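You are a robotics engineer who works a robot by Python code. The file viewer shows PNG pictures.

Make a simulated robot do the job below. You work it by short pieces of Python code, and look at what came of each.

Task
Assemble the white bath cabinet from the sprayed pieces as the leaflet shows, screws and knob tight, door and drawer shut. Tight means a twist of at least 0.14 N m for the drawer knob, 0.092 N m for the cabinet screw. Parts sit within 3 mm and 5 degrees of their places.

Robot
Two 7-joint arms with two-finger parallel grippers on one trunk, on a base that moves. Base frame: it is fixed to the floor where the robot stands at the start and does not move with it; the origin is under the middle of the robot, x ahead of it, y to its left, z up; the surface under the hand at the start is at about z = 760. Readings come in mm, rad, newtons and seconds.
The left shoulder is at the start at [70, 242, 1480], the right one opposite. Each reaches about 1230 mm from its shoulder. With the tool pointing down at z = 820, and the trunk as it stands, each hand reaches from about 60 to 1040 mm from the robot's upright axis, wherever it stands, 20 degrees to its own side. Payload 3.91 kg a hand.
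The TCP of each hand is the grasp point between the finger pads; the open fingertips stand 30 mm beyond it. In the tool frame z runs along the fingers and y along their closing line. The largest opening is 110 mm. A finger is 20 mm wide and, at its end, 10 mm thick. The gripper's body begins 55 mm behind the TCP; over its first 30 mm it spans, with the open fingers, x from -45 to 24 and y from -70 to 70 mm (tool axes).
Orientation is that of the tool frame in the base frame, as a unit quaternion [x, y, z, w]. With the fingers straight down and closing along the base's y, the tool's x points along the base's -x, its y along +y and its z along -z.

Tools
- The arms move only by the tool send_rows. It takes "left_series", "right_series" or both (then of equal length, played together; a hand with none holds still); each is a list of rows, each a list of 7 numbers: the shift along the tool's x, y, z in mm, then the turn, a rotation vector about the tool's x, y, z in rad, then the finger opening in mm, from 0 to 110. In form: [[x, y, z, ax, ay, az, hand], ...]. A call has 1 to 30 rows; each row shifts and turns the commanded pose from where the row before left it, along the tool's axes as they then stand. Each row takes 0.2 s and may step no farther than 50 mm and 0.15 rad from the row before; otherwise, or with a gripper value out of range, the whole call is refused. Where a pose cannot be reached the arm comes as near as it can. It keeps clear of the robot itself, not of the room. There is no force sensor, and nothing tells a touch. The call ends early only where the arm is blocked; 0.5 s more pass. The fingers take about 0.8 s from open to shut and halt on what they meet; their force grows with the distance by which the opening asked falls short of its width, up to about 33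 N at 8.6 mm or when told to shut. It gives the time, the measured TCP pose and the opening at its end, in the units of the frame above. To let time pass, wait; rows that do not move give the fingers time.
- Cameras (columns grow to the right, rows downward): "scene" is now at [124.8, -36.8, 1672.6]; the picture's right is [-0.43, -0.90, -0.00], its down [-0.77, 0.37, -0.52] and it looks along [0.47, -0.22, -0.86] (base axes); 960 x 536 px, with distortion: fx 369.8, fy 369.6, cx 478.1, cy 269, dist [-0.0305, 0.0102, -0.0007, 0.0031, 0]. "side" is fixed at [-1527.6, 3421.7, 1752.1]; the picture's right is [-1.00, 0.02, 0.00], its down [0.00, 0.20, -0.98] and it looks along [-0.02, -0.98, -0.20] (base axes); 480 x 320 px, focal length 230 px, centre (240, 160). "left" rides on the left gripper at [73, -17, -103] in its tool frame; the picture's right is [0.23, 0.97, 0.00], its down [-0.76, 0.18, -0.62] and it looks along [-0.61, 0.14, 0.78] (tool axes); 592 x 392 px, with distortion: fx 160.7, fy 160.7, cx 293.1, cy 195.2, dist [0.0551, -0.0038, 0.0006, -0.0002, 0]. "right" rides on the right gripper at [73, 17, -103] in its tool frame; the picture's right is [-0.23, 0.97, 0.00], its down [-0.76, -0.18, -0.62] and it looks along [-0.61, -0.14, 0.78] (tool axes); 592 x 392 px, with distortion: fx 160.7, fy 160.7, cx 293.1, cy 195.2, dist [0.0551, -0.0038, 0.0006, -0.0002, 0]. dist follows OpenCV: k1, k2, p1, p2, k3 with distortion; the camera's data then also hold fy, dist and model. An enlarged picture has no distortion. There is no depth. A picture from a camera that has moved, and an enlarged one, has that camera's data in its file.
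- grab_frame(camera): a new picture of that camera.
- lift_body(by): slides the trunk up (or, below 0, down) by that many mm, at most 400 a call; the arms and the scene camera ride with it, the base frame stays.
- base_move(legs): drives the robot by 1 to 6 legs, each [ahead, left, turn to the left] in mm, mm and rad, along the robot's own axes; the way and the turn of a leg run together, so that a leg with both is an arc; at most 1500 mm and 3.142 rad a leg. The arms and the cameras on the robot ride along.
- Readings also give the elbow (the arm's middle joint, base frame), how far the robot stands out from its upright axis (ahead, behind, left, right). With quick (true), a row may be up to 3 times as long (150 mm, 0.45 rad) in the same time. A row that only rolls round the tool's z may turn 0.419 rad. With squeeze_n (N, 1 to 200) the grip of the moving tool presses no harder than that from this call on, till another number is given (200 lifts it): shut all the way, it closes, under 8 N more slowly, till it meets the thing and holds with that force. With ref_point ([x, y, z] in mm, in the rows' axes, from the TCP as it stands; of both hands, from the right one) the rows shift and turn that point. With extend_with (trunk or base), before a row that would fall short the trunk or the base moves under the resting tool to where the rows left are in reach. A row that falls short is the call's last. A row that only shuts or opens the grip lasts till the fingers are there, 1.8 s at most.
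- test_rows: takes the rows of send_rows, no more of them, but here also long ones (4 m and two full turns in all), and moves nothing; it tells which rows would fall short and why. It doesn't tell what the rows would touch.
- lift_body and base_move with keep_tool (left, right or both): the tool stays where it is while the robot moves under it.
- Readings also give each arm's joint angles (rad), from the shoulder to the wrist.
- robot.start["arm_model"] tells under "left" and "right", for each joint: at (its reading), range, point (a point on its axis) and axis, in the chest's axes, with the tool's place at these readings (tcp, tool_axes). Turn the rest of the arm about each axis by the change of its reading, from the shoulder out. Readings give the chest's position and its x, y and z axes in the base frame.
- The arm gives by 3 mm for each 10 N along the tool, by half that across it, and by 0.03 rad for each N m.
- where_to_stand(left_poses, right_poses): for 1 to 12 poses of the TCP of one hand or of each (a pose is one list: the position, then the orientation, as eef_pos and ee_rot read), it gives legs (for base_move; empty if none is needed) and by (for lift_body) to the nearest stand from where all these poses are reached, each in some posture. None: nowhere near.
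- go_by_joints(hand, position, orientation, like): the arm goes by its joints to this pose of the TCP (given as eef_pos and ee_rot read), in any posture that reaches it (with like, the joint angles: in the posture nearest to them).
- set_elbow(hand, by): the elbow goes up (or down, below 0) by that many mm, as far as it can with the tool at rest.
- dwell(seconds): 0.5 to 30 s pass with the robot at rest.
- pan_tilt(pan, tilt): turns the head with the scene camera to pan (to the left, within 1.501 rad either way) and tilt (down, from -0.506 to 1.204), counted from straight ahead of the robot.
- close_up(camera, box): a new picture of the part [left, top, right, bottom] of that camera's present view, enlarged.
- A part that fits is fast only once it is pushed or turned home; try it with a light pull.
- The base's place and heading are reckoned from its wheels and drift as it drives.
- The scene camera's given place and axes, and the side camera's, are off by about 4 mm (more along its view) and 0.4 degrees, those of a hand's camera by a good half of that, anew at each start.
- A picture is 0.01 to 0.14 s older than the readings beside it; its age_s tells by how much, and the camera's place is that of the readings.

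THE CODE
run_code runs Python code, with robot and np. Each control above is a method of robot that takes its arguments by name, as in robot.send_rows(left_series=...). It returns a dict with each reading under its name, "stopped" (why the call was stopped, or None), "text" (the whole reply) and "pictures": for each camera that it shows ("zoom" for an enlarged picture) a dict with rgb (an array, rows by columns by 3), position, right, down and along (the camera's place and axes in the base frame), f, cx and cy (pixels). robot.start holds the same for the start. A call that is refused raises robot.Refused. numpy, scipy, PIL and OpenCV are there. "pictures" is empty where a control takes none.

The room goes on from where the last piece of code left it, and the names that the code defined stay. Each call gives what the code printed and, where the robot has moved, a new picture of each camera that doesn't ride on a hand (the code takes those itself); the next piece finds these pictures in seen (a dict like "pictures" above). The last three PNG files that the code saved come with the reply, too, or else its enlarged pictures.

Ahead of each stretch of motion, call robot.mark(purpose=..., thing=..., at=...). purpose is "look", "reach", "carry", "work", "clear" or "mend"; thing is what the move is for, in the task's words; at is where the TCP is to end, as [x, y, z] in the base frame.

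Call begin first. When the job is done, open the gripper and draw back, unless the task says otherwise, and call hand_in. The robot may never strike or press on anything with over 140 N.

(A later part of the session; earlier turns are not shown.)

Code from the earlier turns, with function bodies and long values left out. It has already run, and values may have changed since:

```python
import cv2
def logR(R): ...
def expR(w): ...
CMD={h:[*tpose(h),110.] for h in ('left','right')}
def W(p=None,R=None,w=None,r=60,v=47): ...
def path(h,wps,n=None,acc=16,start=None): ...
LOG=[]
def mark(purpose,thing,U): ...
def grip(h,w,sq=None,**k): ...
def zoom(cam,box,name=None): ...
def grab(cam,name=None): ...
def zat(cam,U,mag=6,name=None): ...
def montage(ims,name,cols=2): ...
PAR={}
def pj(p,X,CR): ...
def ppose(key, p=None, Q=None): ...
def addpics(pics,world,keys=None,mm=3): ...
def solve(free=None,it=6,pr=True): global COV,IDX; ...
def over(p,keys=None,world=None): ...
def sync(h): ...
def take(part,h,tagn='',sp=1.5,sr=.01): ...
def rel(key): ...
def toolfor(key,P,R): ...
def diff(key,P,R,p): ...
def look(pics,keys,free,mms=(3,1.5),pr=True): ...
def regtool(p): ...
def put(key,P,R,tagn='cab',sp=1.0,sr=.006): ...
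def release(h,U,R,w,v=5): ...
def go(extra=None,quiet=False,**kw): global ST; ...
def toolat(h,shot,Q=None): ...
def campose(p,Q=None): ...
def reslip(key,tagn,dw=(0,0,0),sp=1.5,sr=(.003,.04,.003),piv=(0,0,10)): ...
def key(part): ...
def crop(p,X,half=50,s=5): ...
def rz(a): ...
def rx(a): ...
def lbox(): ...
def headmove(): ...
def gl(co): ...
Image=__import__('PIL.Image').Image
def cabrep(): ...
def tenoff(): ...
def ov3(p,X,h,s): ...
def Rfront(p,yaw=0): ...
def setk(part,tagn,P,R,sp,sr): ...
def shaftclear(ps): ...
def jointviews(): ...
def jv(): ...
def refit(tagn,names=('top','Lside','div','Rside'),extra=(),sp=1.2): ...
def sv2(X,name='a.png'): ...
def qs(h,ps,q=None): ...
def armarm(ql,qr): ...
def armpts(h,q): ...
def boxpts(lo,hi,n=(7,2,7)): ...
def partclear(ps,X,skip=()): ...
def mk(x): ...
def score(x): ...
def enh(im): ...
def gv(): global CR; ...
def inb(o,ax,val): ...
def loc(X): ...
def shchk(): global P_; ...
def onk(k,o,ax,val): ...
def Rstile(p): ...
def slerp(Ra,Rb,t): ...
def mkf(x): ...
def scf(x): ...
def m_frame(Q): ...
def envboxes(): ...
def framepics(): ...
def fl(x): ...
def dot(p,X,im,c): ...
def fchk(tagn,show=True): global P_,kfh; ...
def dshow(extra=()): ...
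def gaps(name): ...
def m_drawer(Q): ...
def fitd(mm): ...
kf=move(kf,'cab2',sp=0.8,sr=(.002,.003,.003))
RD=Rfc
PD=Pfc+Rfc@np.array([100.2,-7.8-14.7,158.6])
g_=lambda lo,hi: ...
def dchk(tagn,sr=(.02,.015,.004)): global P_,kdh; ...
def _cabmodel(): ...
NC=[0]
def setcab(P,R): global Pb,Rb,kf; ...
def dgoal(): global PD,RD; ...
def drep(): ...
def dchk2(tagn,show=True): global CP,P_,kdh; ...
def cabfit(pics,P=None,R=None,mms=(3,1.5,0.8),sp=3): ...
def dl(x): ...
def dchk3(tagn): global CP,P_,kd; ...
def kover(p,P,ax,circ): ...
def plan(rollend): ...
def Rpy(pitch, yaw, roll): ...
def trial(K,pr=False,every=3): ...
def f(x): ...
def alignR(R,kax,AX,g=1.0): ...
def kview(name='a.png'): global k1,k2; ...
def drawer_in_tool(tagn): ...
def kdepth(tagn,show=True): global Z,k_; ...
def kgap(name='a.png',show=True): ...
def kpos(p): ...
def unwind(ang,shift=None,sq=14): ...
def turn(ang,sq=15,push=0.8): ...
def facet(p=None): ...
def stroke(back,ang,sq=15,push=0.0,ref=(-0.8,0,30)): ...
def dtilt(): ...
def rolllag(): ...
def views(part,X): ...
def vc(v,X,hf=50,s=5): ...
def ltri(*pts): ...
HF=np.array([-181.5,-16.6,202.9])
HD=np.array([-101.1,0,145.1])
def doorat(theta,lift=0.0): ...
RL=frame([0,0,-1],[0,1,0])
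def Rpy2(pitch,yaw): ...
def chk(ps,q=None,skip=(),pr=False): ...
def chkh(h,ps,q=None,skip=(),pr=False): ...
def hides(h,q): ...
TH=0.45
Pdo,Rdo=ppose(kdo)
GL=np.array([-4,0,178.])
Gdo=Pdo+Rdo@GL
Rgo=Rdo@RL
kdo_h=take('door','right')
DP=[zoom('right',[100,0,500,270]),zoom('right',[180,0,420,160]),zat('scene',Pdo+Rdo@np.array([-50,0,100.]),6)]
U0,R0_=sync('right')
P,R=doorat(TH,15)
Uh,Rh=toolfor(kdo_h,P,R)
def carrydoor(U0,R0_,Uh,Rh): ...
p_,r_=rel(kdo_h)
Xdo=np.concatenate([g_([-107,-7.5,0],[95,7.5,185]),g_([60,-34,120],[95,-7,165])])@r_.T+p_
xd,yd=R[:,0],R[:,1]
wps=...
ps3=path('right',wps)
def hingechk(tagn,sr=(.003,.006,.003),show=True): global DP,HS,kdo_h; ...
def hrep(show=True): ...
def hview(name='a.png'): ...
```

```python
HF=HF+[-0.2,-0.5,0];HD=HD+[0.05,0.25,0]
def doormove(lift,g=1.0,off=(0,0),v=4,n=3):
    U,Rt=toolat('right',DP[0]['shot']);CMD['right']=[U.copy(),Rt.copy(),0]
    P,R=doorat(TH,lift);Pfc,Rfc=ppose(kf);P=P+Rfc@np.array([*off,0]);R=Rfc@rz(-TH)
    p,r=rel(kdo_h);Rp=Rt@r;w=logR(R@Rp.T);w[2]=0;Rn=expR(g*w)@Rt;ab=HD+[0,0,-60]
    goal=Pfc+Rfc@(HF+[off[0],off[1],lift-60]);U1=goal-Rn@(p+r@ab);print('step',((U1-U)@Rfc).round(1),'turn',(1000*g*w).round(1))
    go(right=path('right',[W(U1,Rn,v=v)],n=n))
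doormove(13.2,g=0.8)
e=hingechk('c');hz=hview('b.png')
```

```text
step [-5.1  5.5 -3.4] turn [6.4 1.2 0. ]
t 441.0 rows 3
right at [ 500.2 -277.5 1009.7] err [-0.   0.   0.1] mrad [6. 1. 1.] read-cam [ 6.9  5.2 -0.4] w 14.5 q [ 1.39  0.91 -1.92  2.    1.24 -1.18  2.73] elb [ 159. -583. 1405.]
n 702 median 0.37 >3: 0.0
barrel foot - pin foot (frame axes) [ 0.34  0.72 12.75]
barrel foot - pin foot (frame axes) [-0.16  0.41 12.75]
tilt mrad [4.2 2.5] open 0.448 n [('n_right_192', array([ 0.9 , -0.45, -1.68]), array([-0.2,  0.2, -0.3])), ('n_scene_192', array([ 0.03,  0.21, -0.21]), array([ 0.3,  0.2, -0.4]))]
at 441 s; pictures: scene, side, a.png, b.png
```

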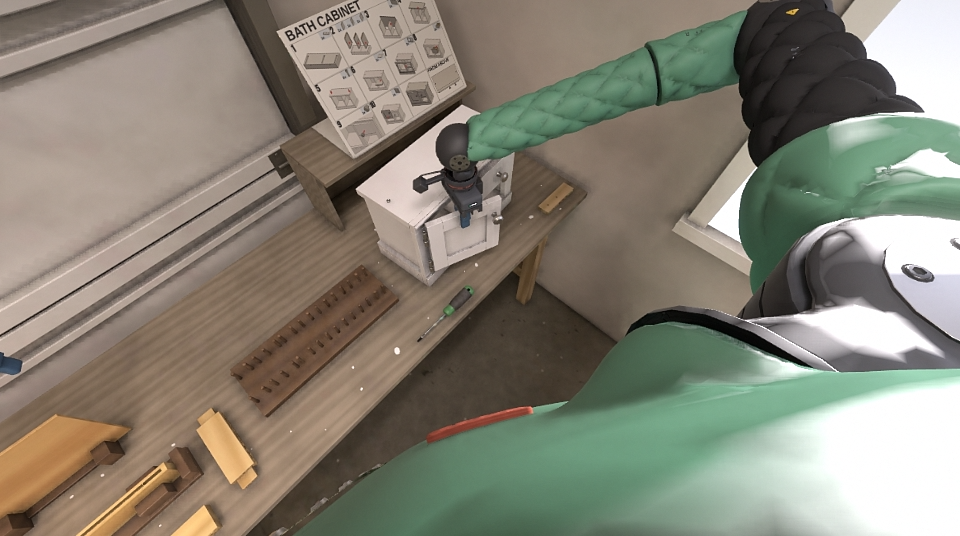

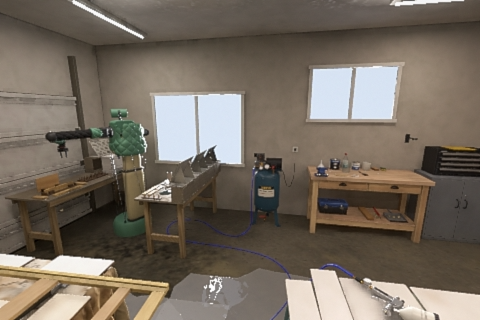

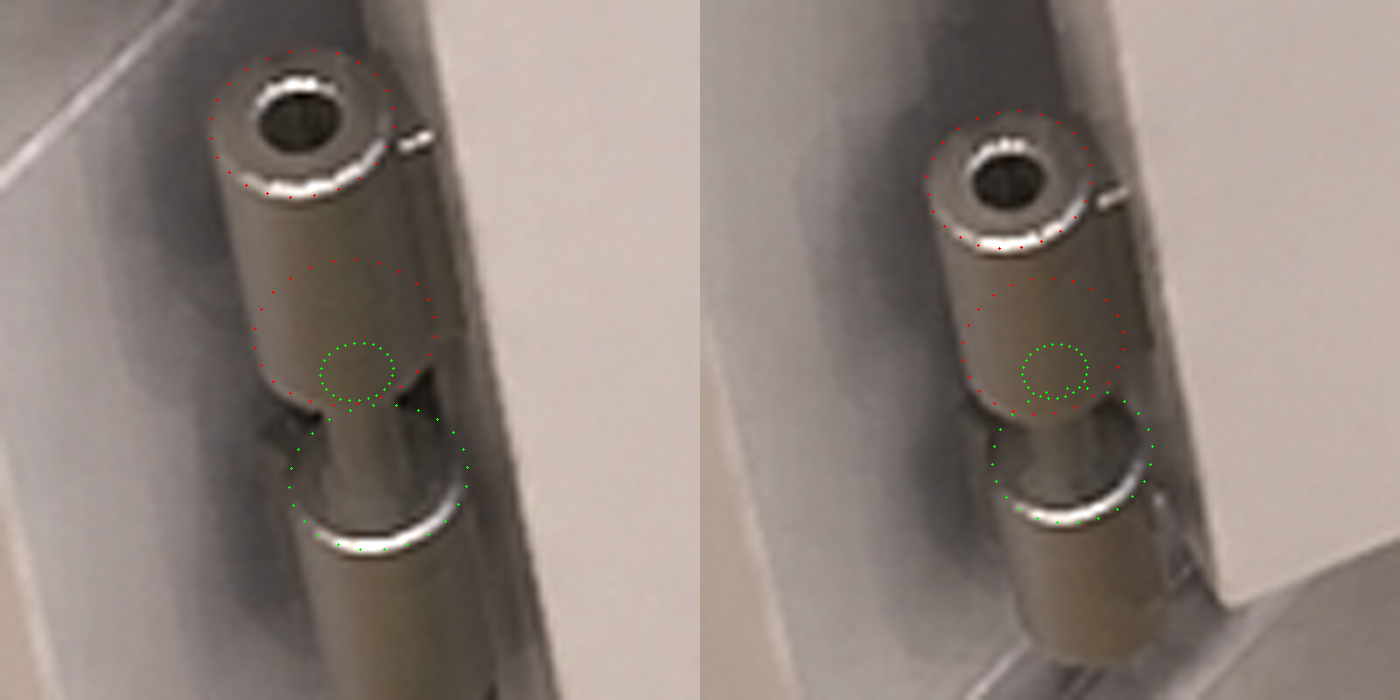

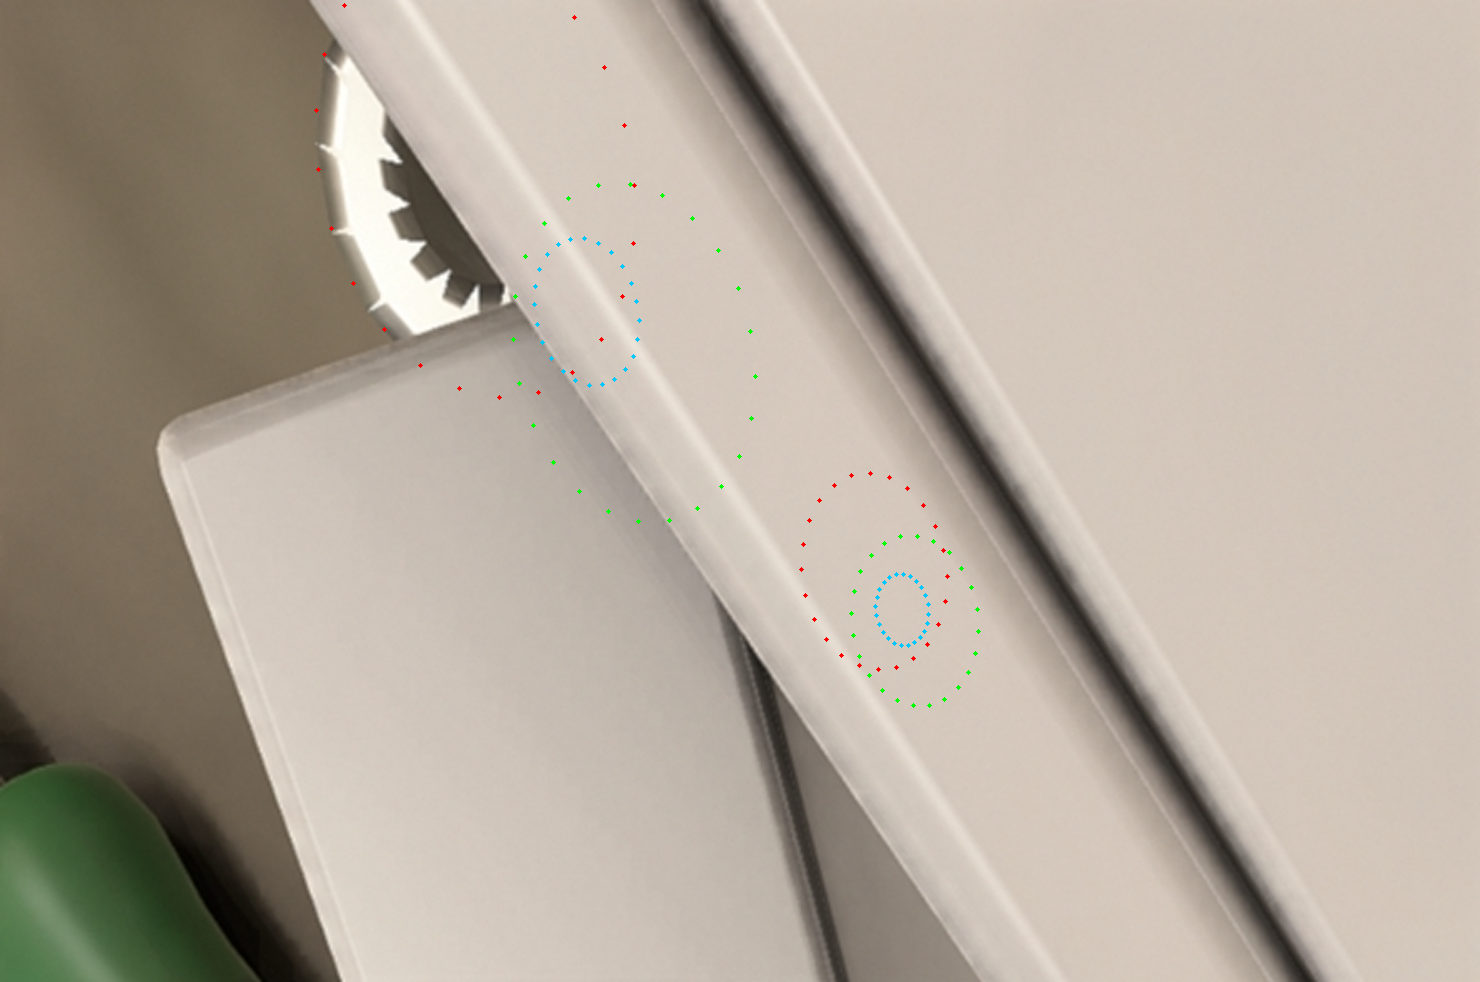

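```python
mark('work','door',Uh-[0,0,15])
doormove(6.8,g=0.0,v=2.5,n=4)
e=hingechk('d');montage([over(HS)],'b.png',1)
```

```text
step [-0.1 -0.6 -6. ] turn [-0. -0.  0.]
t 442.1 rows 4
right at [ 499.9 -276.5 1002.9] err [-0.7  1.6  0.3] mrad [-4. -3. -3.] read-cam [ 7.9  5.1 -0.5] w 14.5 q [ 1.38  0.9  -1.92  2.    1.23 -1.18  2.74] elb [ 160. -577. 1402.]
n 694 median 0.38 >3: 0.0
barrel foot - pin foot (frame axes) [-0.09  0.31  6.98]
barrel foot - pin foot (frame axes) [-0.24  0.37  6.98]
tilt mrad [ 1.2 -0.5] open 0.452 n [('n_right_193', array([ 1.05, -0.71, -0.98]), array([-0.1, -0.2, -0. ])), ('n_scene_193', array([ 0.04,  0.19, -0.13]), array([ 0.3,  0.2, -0.5]))]
at 442 s; pictures: scene, side, a.png, b.png
```

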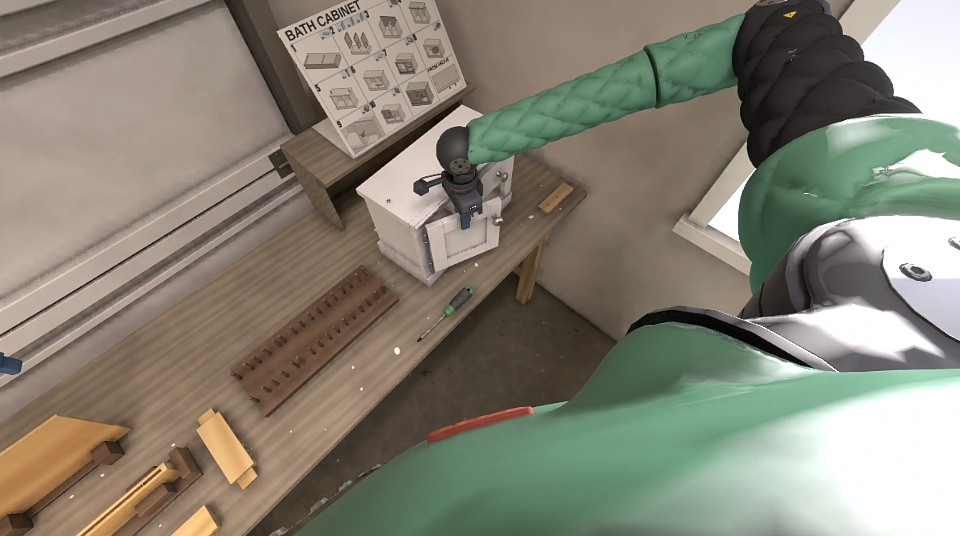

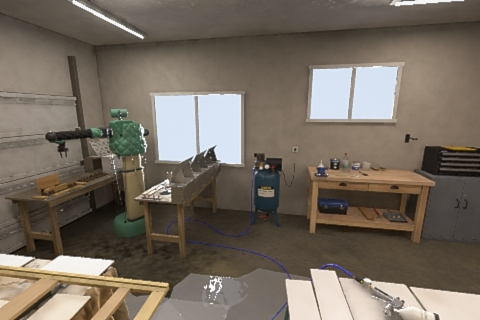

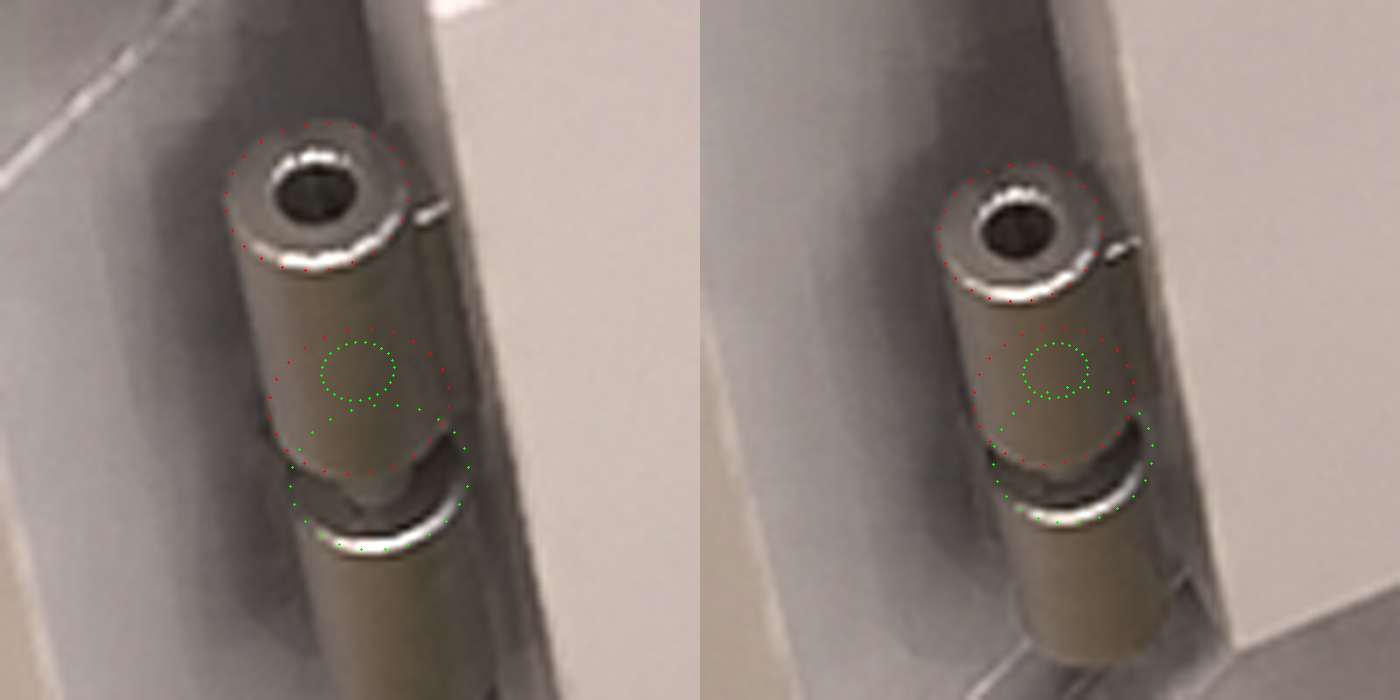

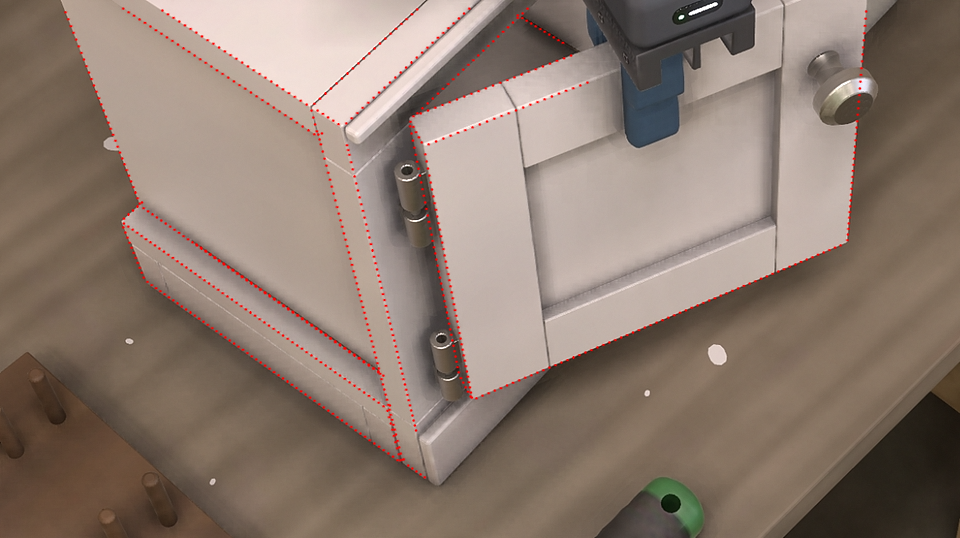

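```python
go(right=path('right',[W(CMD['right'][0]+[0,0,-8.0],None,v=3)]))
e=hingechk('e');montage([over(HS)],'b.png',1)
```

```text
t 443.2 rows 4
right at [ 500.8 -277.6  996.2] err [0.2 0.4 1.6] mrad [-2. -5. -6.] read-cam [ 7.1  4.8 -0.1] w 14.5 q [ 1.37  0.9  -1.92  1.99  1.22 -1.16  2.74] elb [ 160. -577. 1396.]
n 668 median 0.3 >3: 0.0
barrel foot - pin foot (frame axes) [ 0.47  0.55 -0.02]
barrel foot - pin foot (frame axes) [ 0.08  0.81 -0.02]
tilt mrad [ 3.3 -2.2] open 0.455 n [('n_right_194', array([-0.4 , -0.41, -0.94]), array([-0. , -0.3,  0. ])), ('n_scene_194', array([ 0.06,  0.22, -0.08]), array([ 0.2,  0.3, -0.2]))]
at 443 s; pictures: scene, side, a.png, b.png
```

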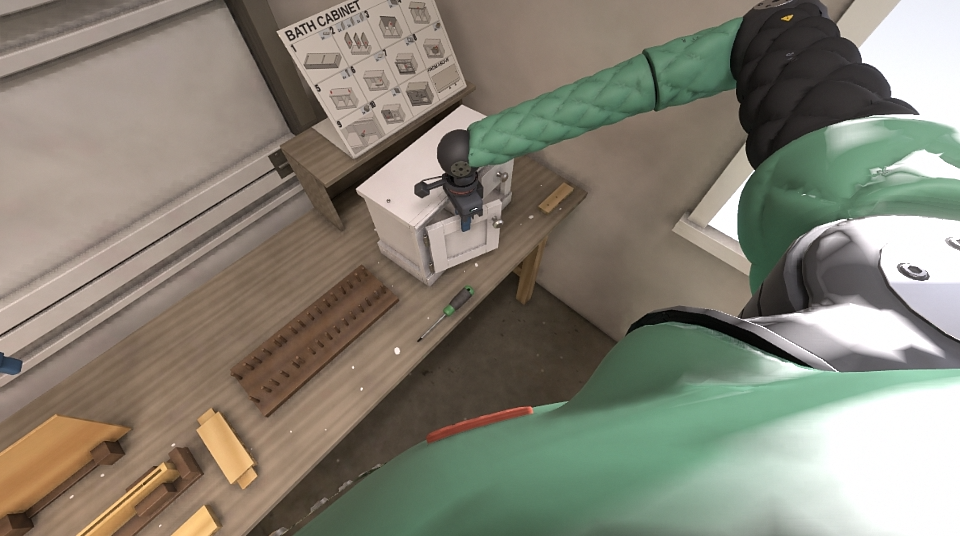

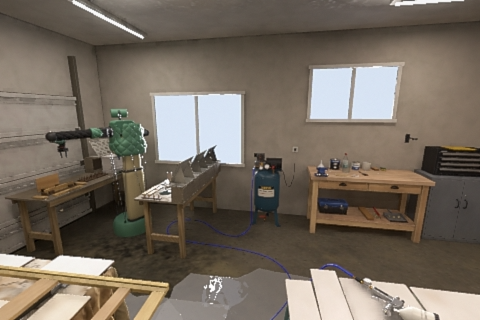

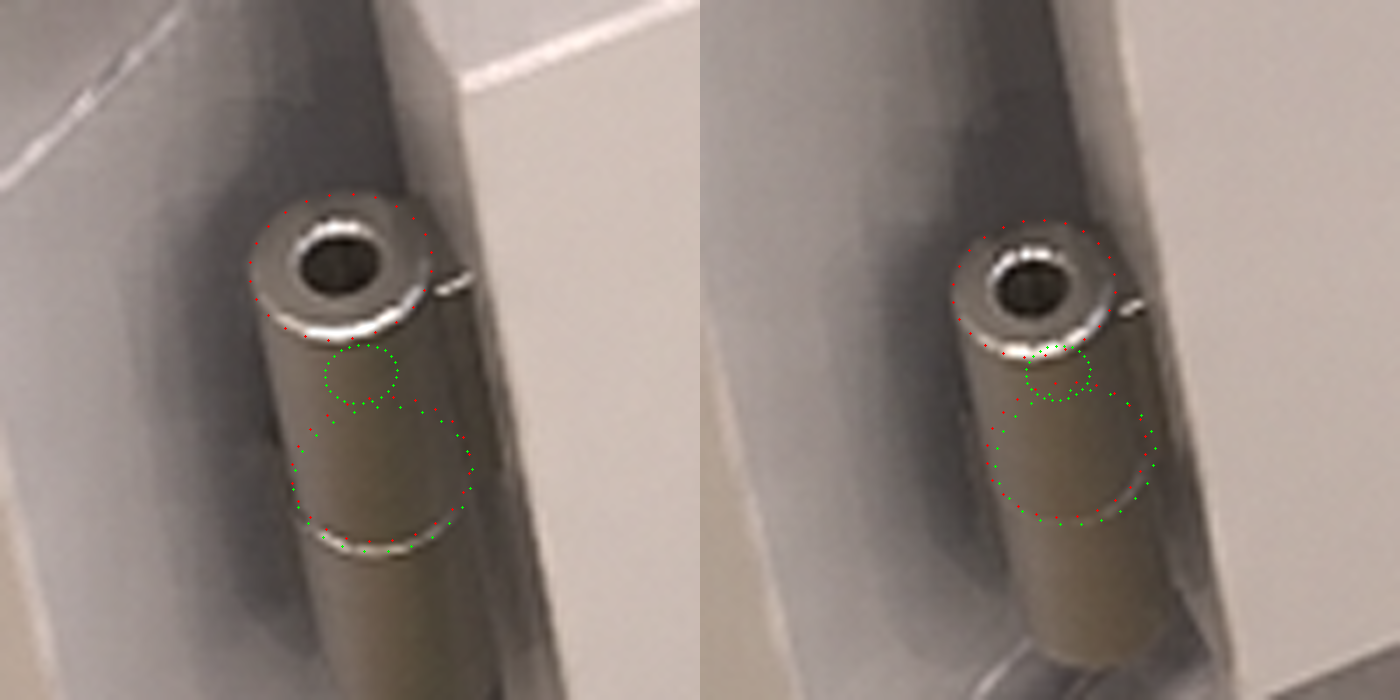

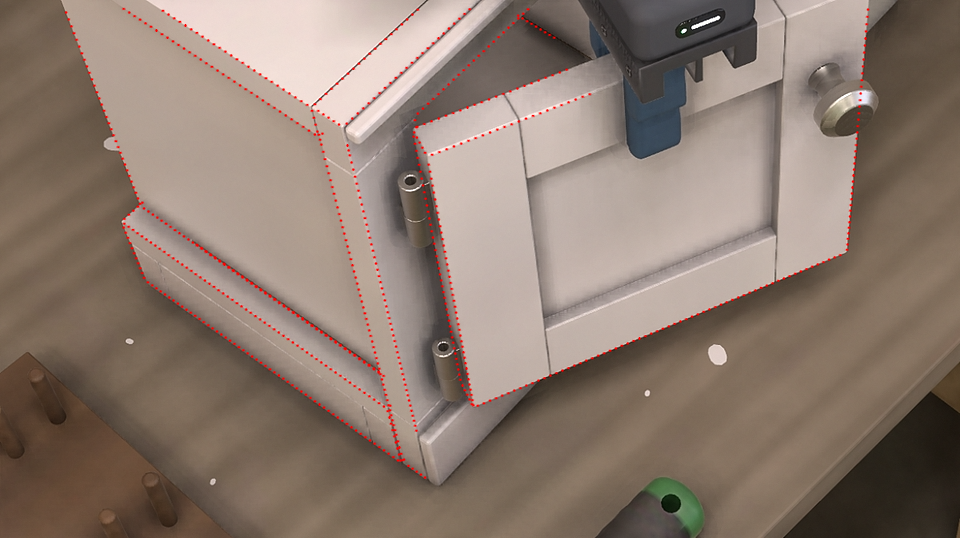

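```python
Pc,Rc=ppose(kdo_h,DP[0]);TH0=0.455
def dpose(th,x):
    P,R=doorat(th,0);return P+R@np.array(x,float),R@rx(0.2)@RL
mark('clear','door',dpose(TH0,[32,-33,198])[0])
release('right',CMD['right'][0]+[0,0,0.8],CMD['right'][1],26,v=3)
kdo=put(kdo_h,Pc,Rc,'hung',sp=1,sr=.006)
U0,R0_=sync('right')
A1,Rp=dpose(TH0,[32,-33,226]);A2,_=dpose(TH0,[32,-33,198])
ps=path('right',[W(U0+[0,0,49],R0_,26,v=18,r=7),W(A1,Rp,0,v=22,r=8),W(A2,Rp,0,v=18)]);chkh('right',ps,skip=('door',))
mark('reach','door',A2)
go(right=ps)
def doorchk(tagn,th,mms=(4,2,0.8)):
    global kdo,HS,DP
    Pfc,Rfc=ppose(kf);grab('right')
    HS=zat('scene',Pfc+Rfc@np.array([-120,-25,160.]),5);DP=[HS,zoom('right',[100,0,500,270])]
    kdo=setk('door',tagn,*doorat(th,0),1.0,(.004,.004,.03));kc='cab@%d'%NC[0];w=[kc,key('drawer'),kdo]
    for mm in mms:
        addpics(DP,w,[kdo],mm=mm);addpics(DP,w,[kc],mm=min(mm,1.5));solve([kdo]+[n for n in PAR if n.startswith('n_') and n.endswith('_%d'%len(LOG))],it=3,pr=mm<1)
    P,R=ppose(kdo);th=-np.arctan2(*(Rfc.T@R[:,0])[[1,0]])
    print('open %.4f'%th,'hinge err',((P+R@HD-Pfc)@Rfc-HF).round(2),'tilt',(1000*(R[:,2]@Rfc))[:2].round(1),'free edge back face y',((P+R@[94.8,7.4,100]-Pfc)@Rfc).round(1))
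    montage([over(p,[kdo]) for p in DP],'a.png',2);return th
th=doorchk('h1',TH0)
```

```text
t 445.0 rows 2
right at [ 498.8 -277.5  996. ] err [-1.8  0.5  0.6] mrad [-6.  4.  3.] read-cam [8.  4.5 0. ] w 25.8 q [ 1.37  0.9  -1.92  1.99  1.23 -1.17  2.73] elb [ 163. -577. 1398.]
9 end [ 1.37  1.06 -1.94  2.18  0.95 -1.13  2.87] elb [  82. -601. 1410.] wr [ 412. -282. 1211.] clear 36 err 0.001 max step [0.02 0.03 0.01 0.04 0.08 0.02 0.03] min|q6| 1.13 margin 0.13 (18, 'frame@c8', 0)
t 447.3 rows 9
right at [ 455.4 -298.6 1018.6] err [ 0.  -0.1  1.1] mrad [ 7.  1. -0.] read-cam [8.  4.  0.2] w 0.1 q [ 1.37  1.04 -1.94  2.16  0.96 -1.12  2.85] elb [  86. -601. 1407.]
n 306 median 0.35 >3: 0.0
open 0.4534 hinge err [0.04 0.09 0.58] tilt [ 1.9 -3. ] free edge back face y [ -2.5 -96.2 157.8]
at 447 s; pictures: scene, side, a.png
```

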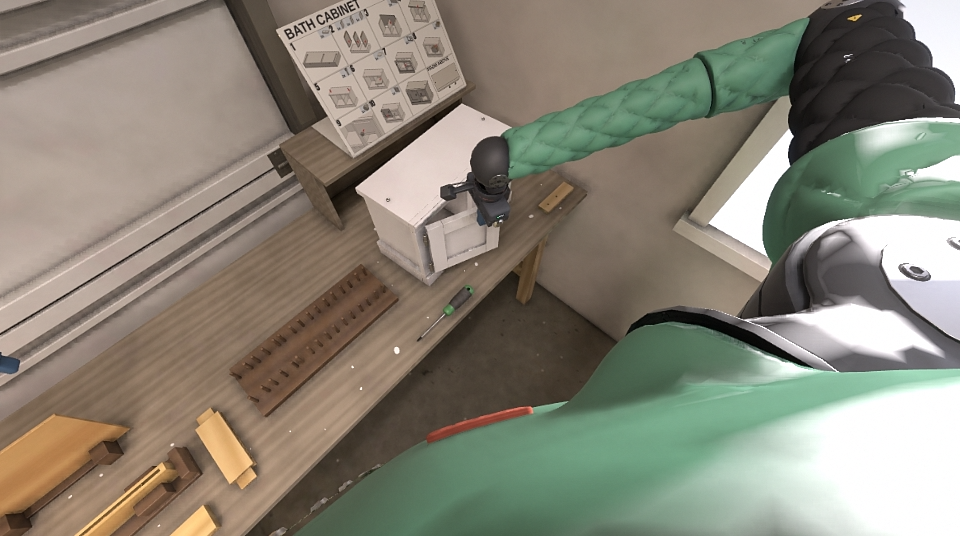

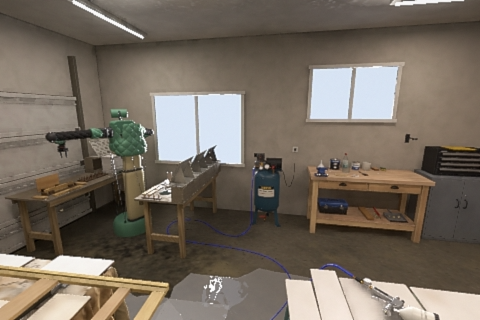

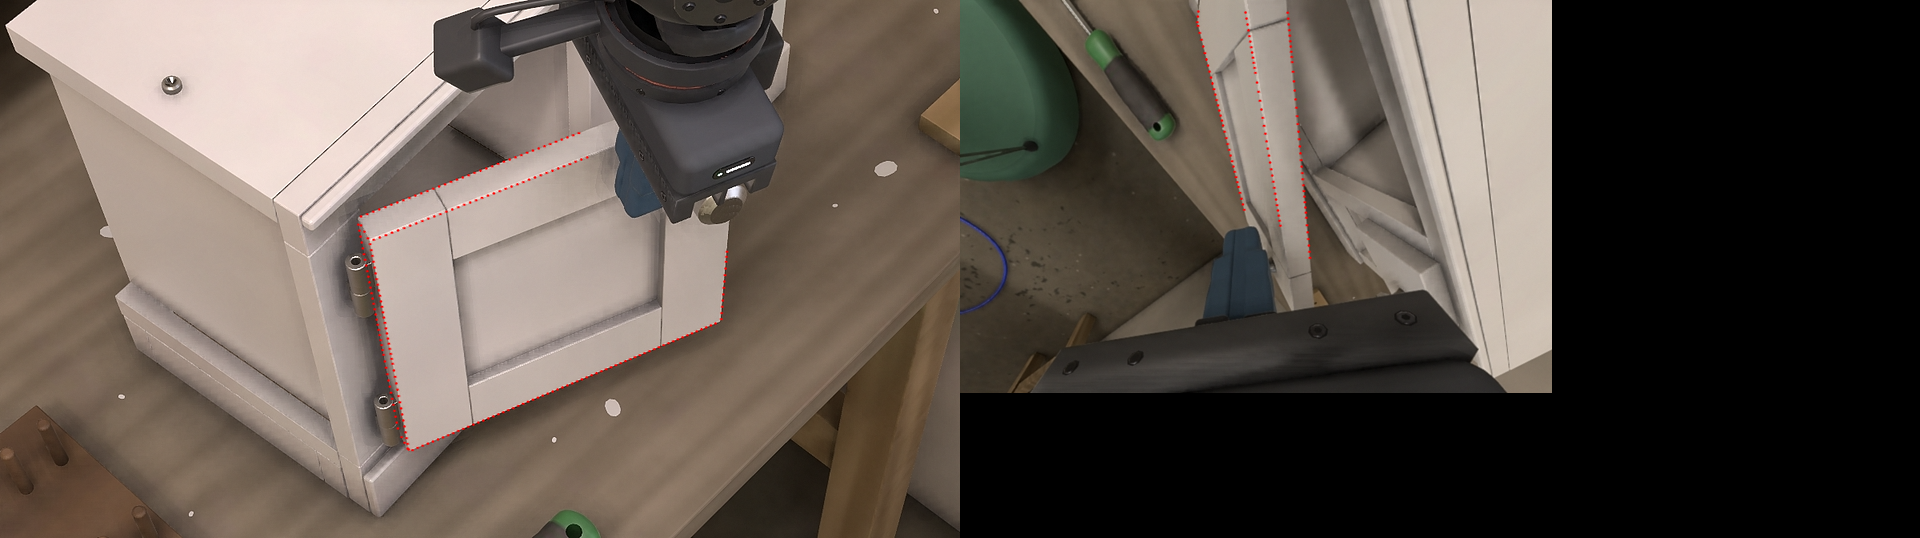

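```python
sync('right')
wps=[W(*dpose(0.42,[32,-23,198]),v=10,r=4)]+[W(*dpose(t_,[32,-22.5,198]),v=v_,r=8) for t_,v_ in ((0.32,20),(0.2,24),(0.1,18),(0.04,10),(0.0,4))]
ps=path('right',wps,acc=8);chkh('right',ps,skip=('door',))
mark('work','door',ps[-1][0])
go(right=ps)
th=doorchk('h2',0.0)
```

```text
14 end [ 1.44  1.   -1.97  2.02  1.13 -0.99  2.28] elb [ 117. -595. 1425.] wr [ 477. -321. 1210.] clear 39 err 0.001 max step [0.01 0.02 0.   0.02 0.02 0.02 0.08] min|q6| 0.99 margin 0.15 (9, 'frame@c8', 11)
t 450.4 rows 14
right at [ 522.6 -321.7 1015.7] err [-0.4 -0.5 -1.5] mrad [-1. -1. -4.] read-cam [ 7.5  5.5 -0.2] w 0.1 q [ 1.45  0.97 -1.99  2.    1.13 -0.97  2.28] elb [ 130. -593. 1426.]
n 275 median 0.28 >3: 0.0
open 0.0059 hinge err [ 0.29  0.7  -0.05] tilt [ 1.5 -1. ] free edge back face y [ 14.4 -10.4 157.5]
at 450 s; pictures: scene, side, a.png
```

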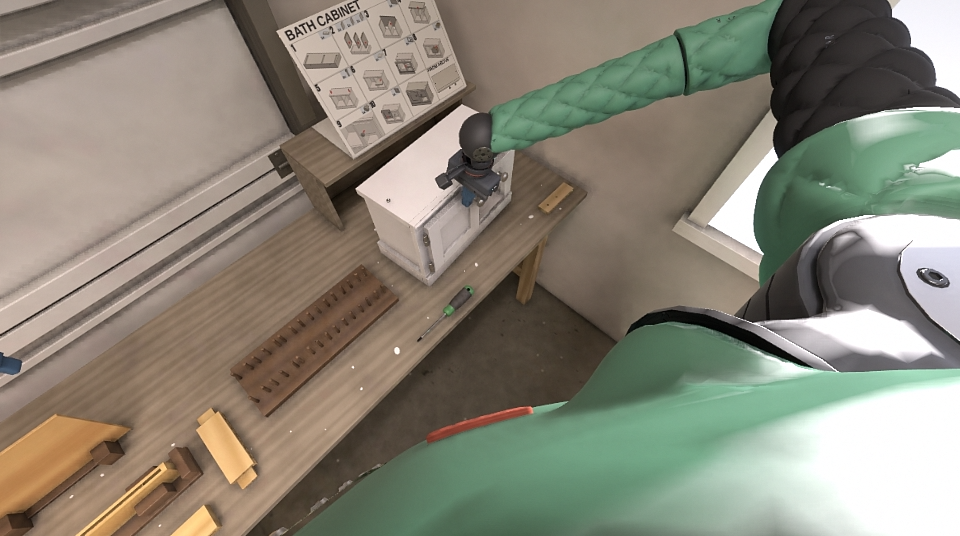

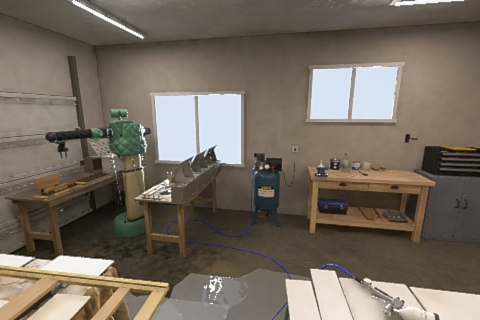

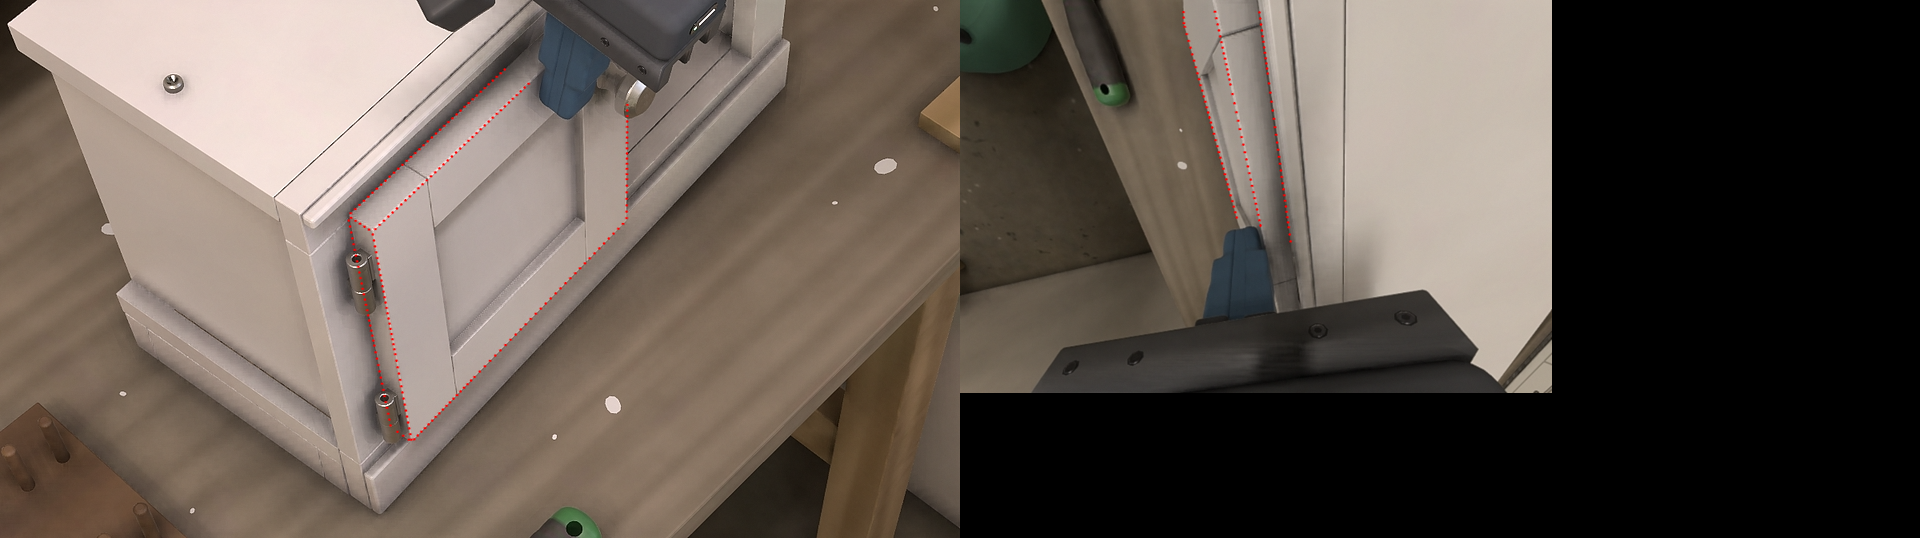

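```python
Pfc,Rfc=ppose(kf)
go(right=path('right',[W(CMD['right'][0]+Rfc[:,1]*2.8,None,v=1.5)]))
th=doorchk('h3',0.0,mms=(2,1.2,0.7))
```

```text
t 451.1 rows 3
right at [ 525.2 -320.9 1016.6] err [-0.6  0.  -0.6] mrad [ 0. -1. -6.] read-cam [8.1 5.  0. ] w 0.1 q [ 1.45  0.97 -1.99  1.99  1.13 -0.98  2.28] elb [ 131. -590. 1429.]
n 284 median 0.38 >3: 0.0
open -0.0048 hinge err [ 0.28  0.47 -0.25] tilt [ 1.6 -1.5] free edge back face y [ 14.3  -8.5 157.3]
at 451 s; pictures: scene, side, a.png
```

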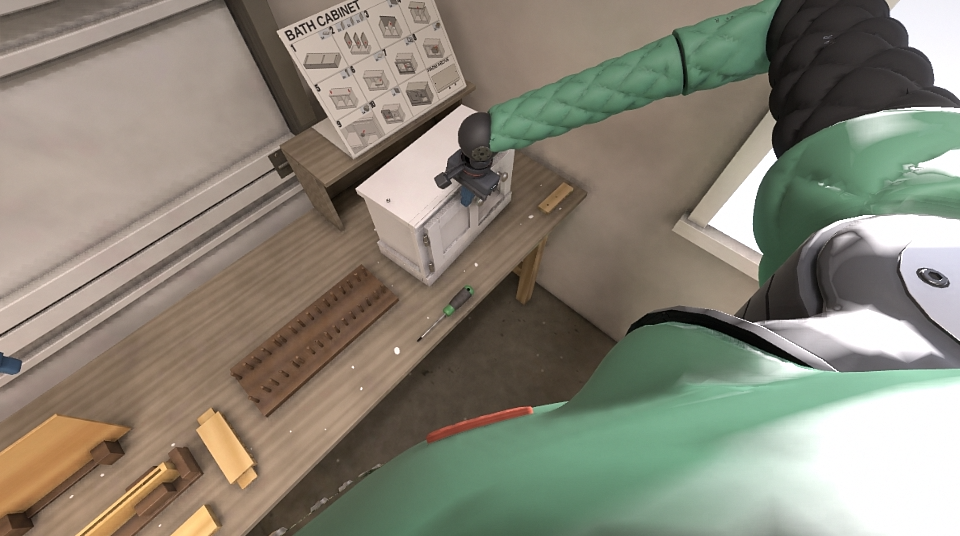

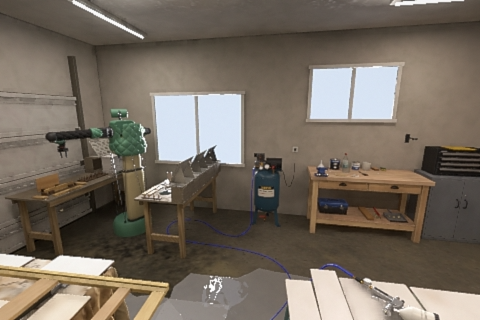

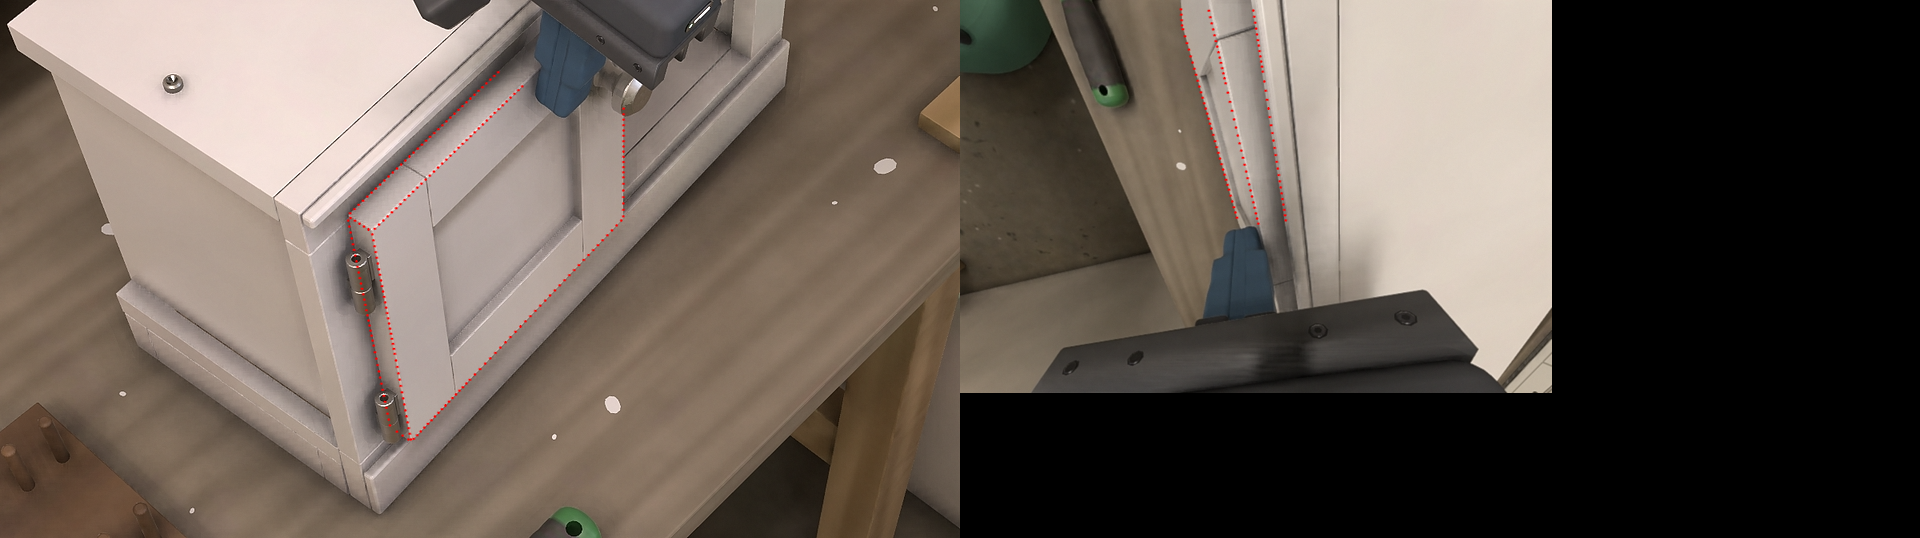

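```python
U0,R0_=sync('right')
Uend=np.array([400,-430,1120.])
ps=path('right',[W(U0-Rfc[:,1]*40+[0,0,22],R0_,0,v=25,r=20),W(Uend,rz(0.5)@R0_,70,v=44)]);chkh('right',ps)
mark('clear','door',Uend)
go(right=ps)
grab('right')
FIN=[zat('scene',X_,5) for X_ in ([620,-200,1000],[640,-480,1020],[560,-240,870],[560,-450,900])]
cabfit(FIN);dgoal();th=doorchk('h4',-0.004,mms=(2,1.2,0.7))
zr=zoom('right',[100,0,500,270])
kd=setk('drawer','fin',PD+RD@[0,-0.7,0.3],RD,1.0,(.003,.003,.01));look([FIN[3],zr],[kd],[kd],mms=(2,1,0.7));diff(kd,PD,RD,zr)
zall=zat('scene',[600,-350,900],3.2,'a.png');montage([p['rgb'] for p in FIN],'b.png',2)
```

```text
9 end [ 1.65  1.39 -2.02  2.16  1.41 -1.06  1.41] elb [ -84. -612. 1476.] wr [ 360. -447. 1313.] clear 25 err 0.0 max step [0.04 0.06 0.01 0.05 0.06 0.02 0.18] min|q6| 0.98 margin 0.36 (47, 'door@h3', 0)
t 454.4 rows 9
right at [ 402.  -430.7 1119.1] err [ 2.  -0.7 -0.9] mrad [-3. -1.  8.] read-cam [ 9.9  3.8 -0.4] w 70.0 q [ 1.64  1.35 -2.    2.14  1.41 -1.05  1.4 ] elb [ -66. -618. 1472.]
n 582 median 0.45 >3: 0.0
cab [ 574.8 -364.5  812.4] mrad [ 0.1  0.4 81.2] moved [18.9 -6.8  0. ]
n 924 median 0.4 >3: 0.0
open -0.0047 hinge err [0.2  0.15 0.07] tilt [ 2.3 -2.5] free edge back face y [ 14.2  -8.8 157.4]
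n 992 median 0.39 >3: 0.0
part - goal [-0.56 -1.32  0.07] mrad [  0.4  -0.8 -10.1]
at 454 s; pictures: scene, side, a.png, b.png
```

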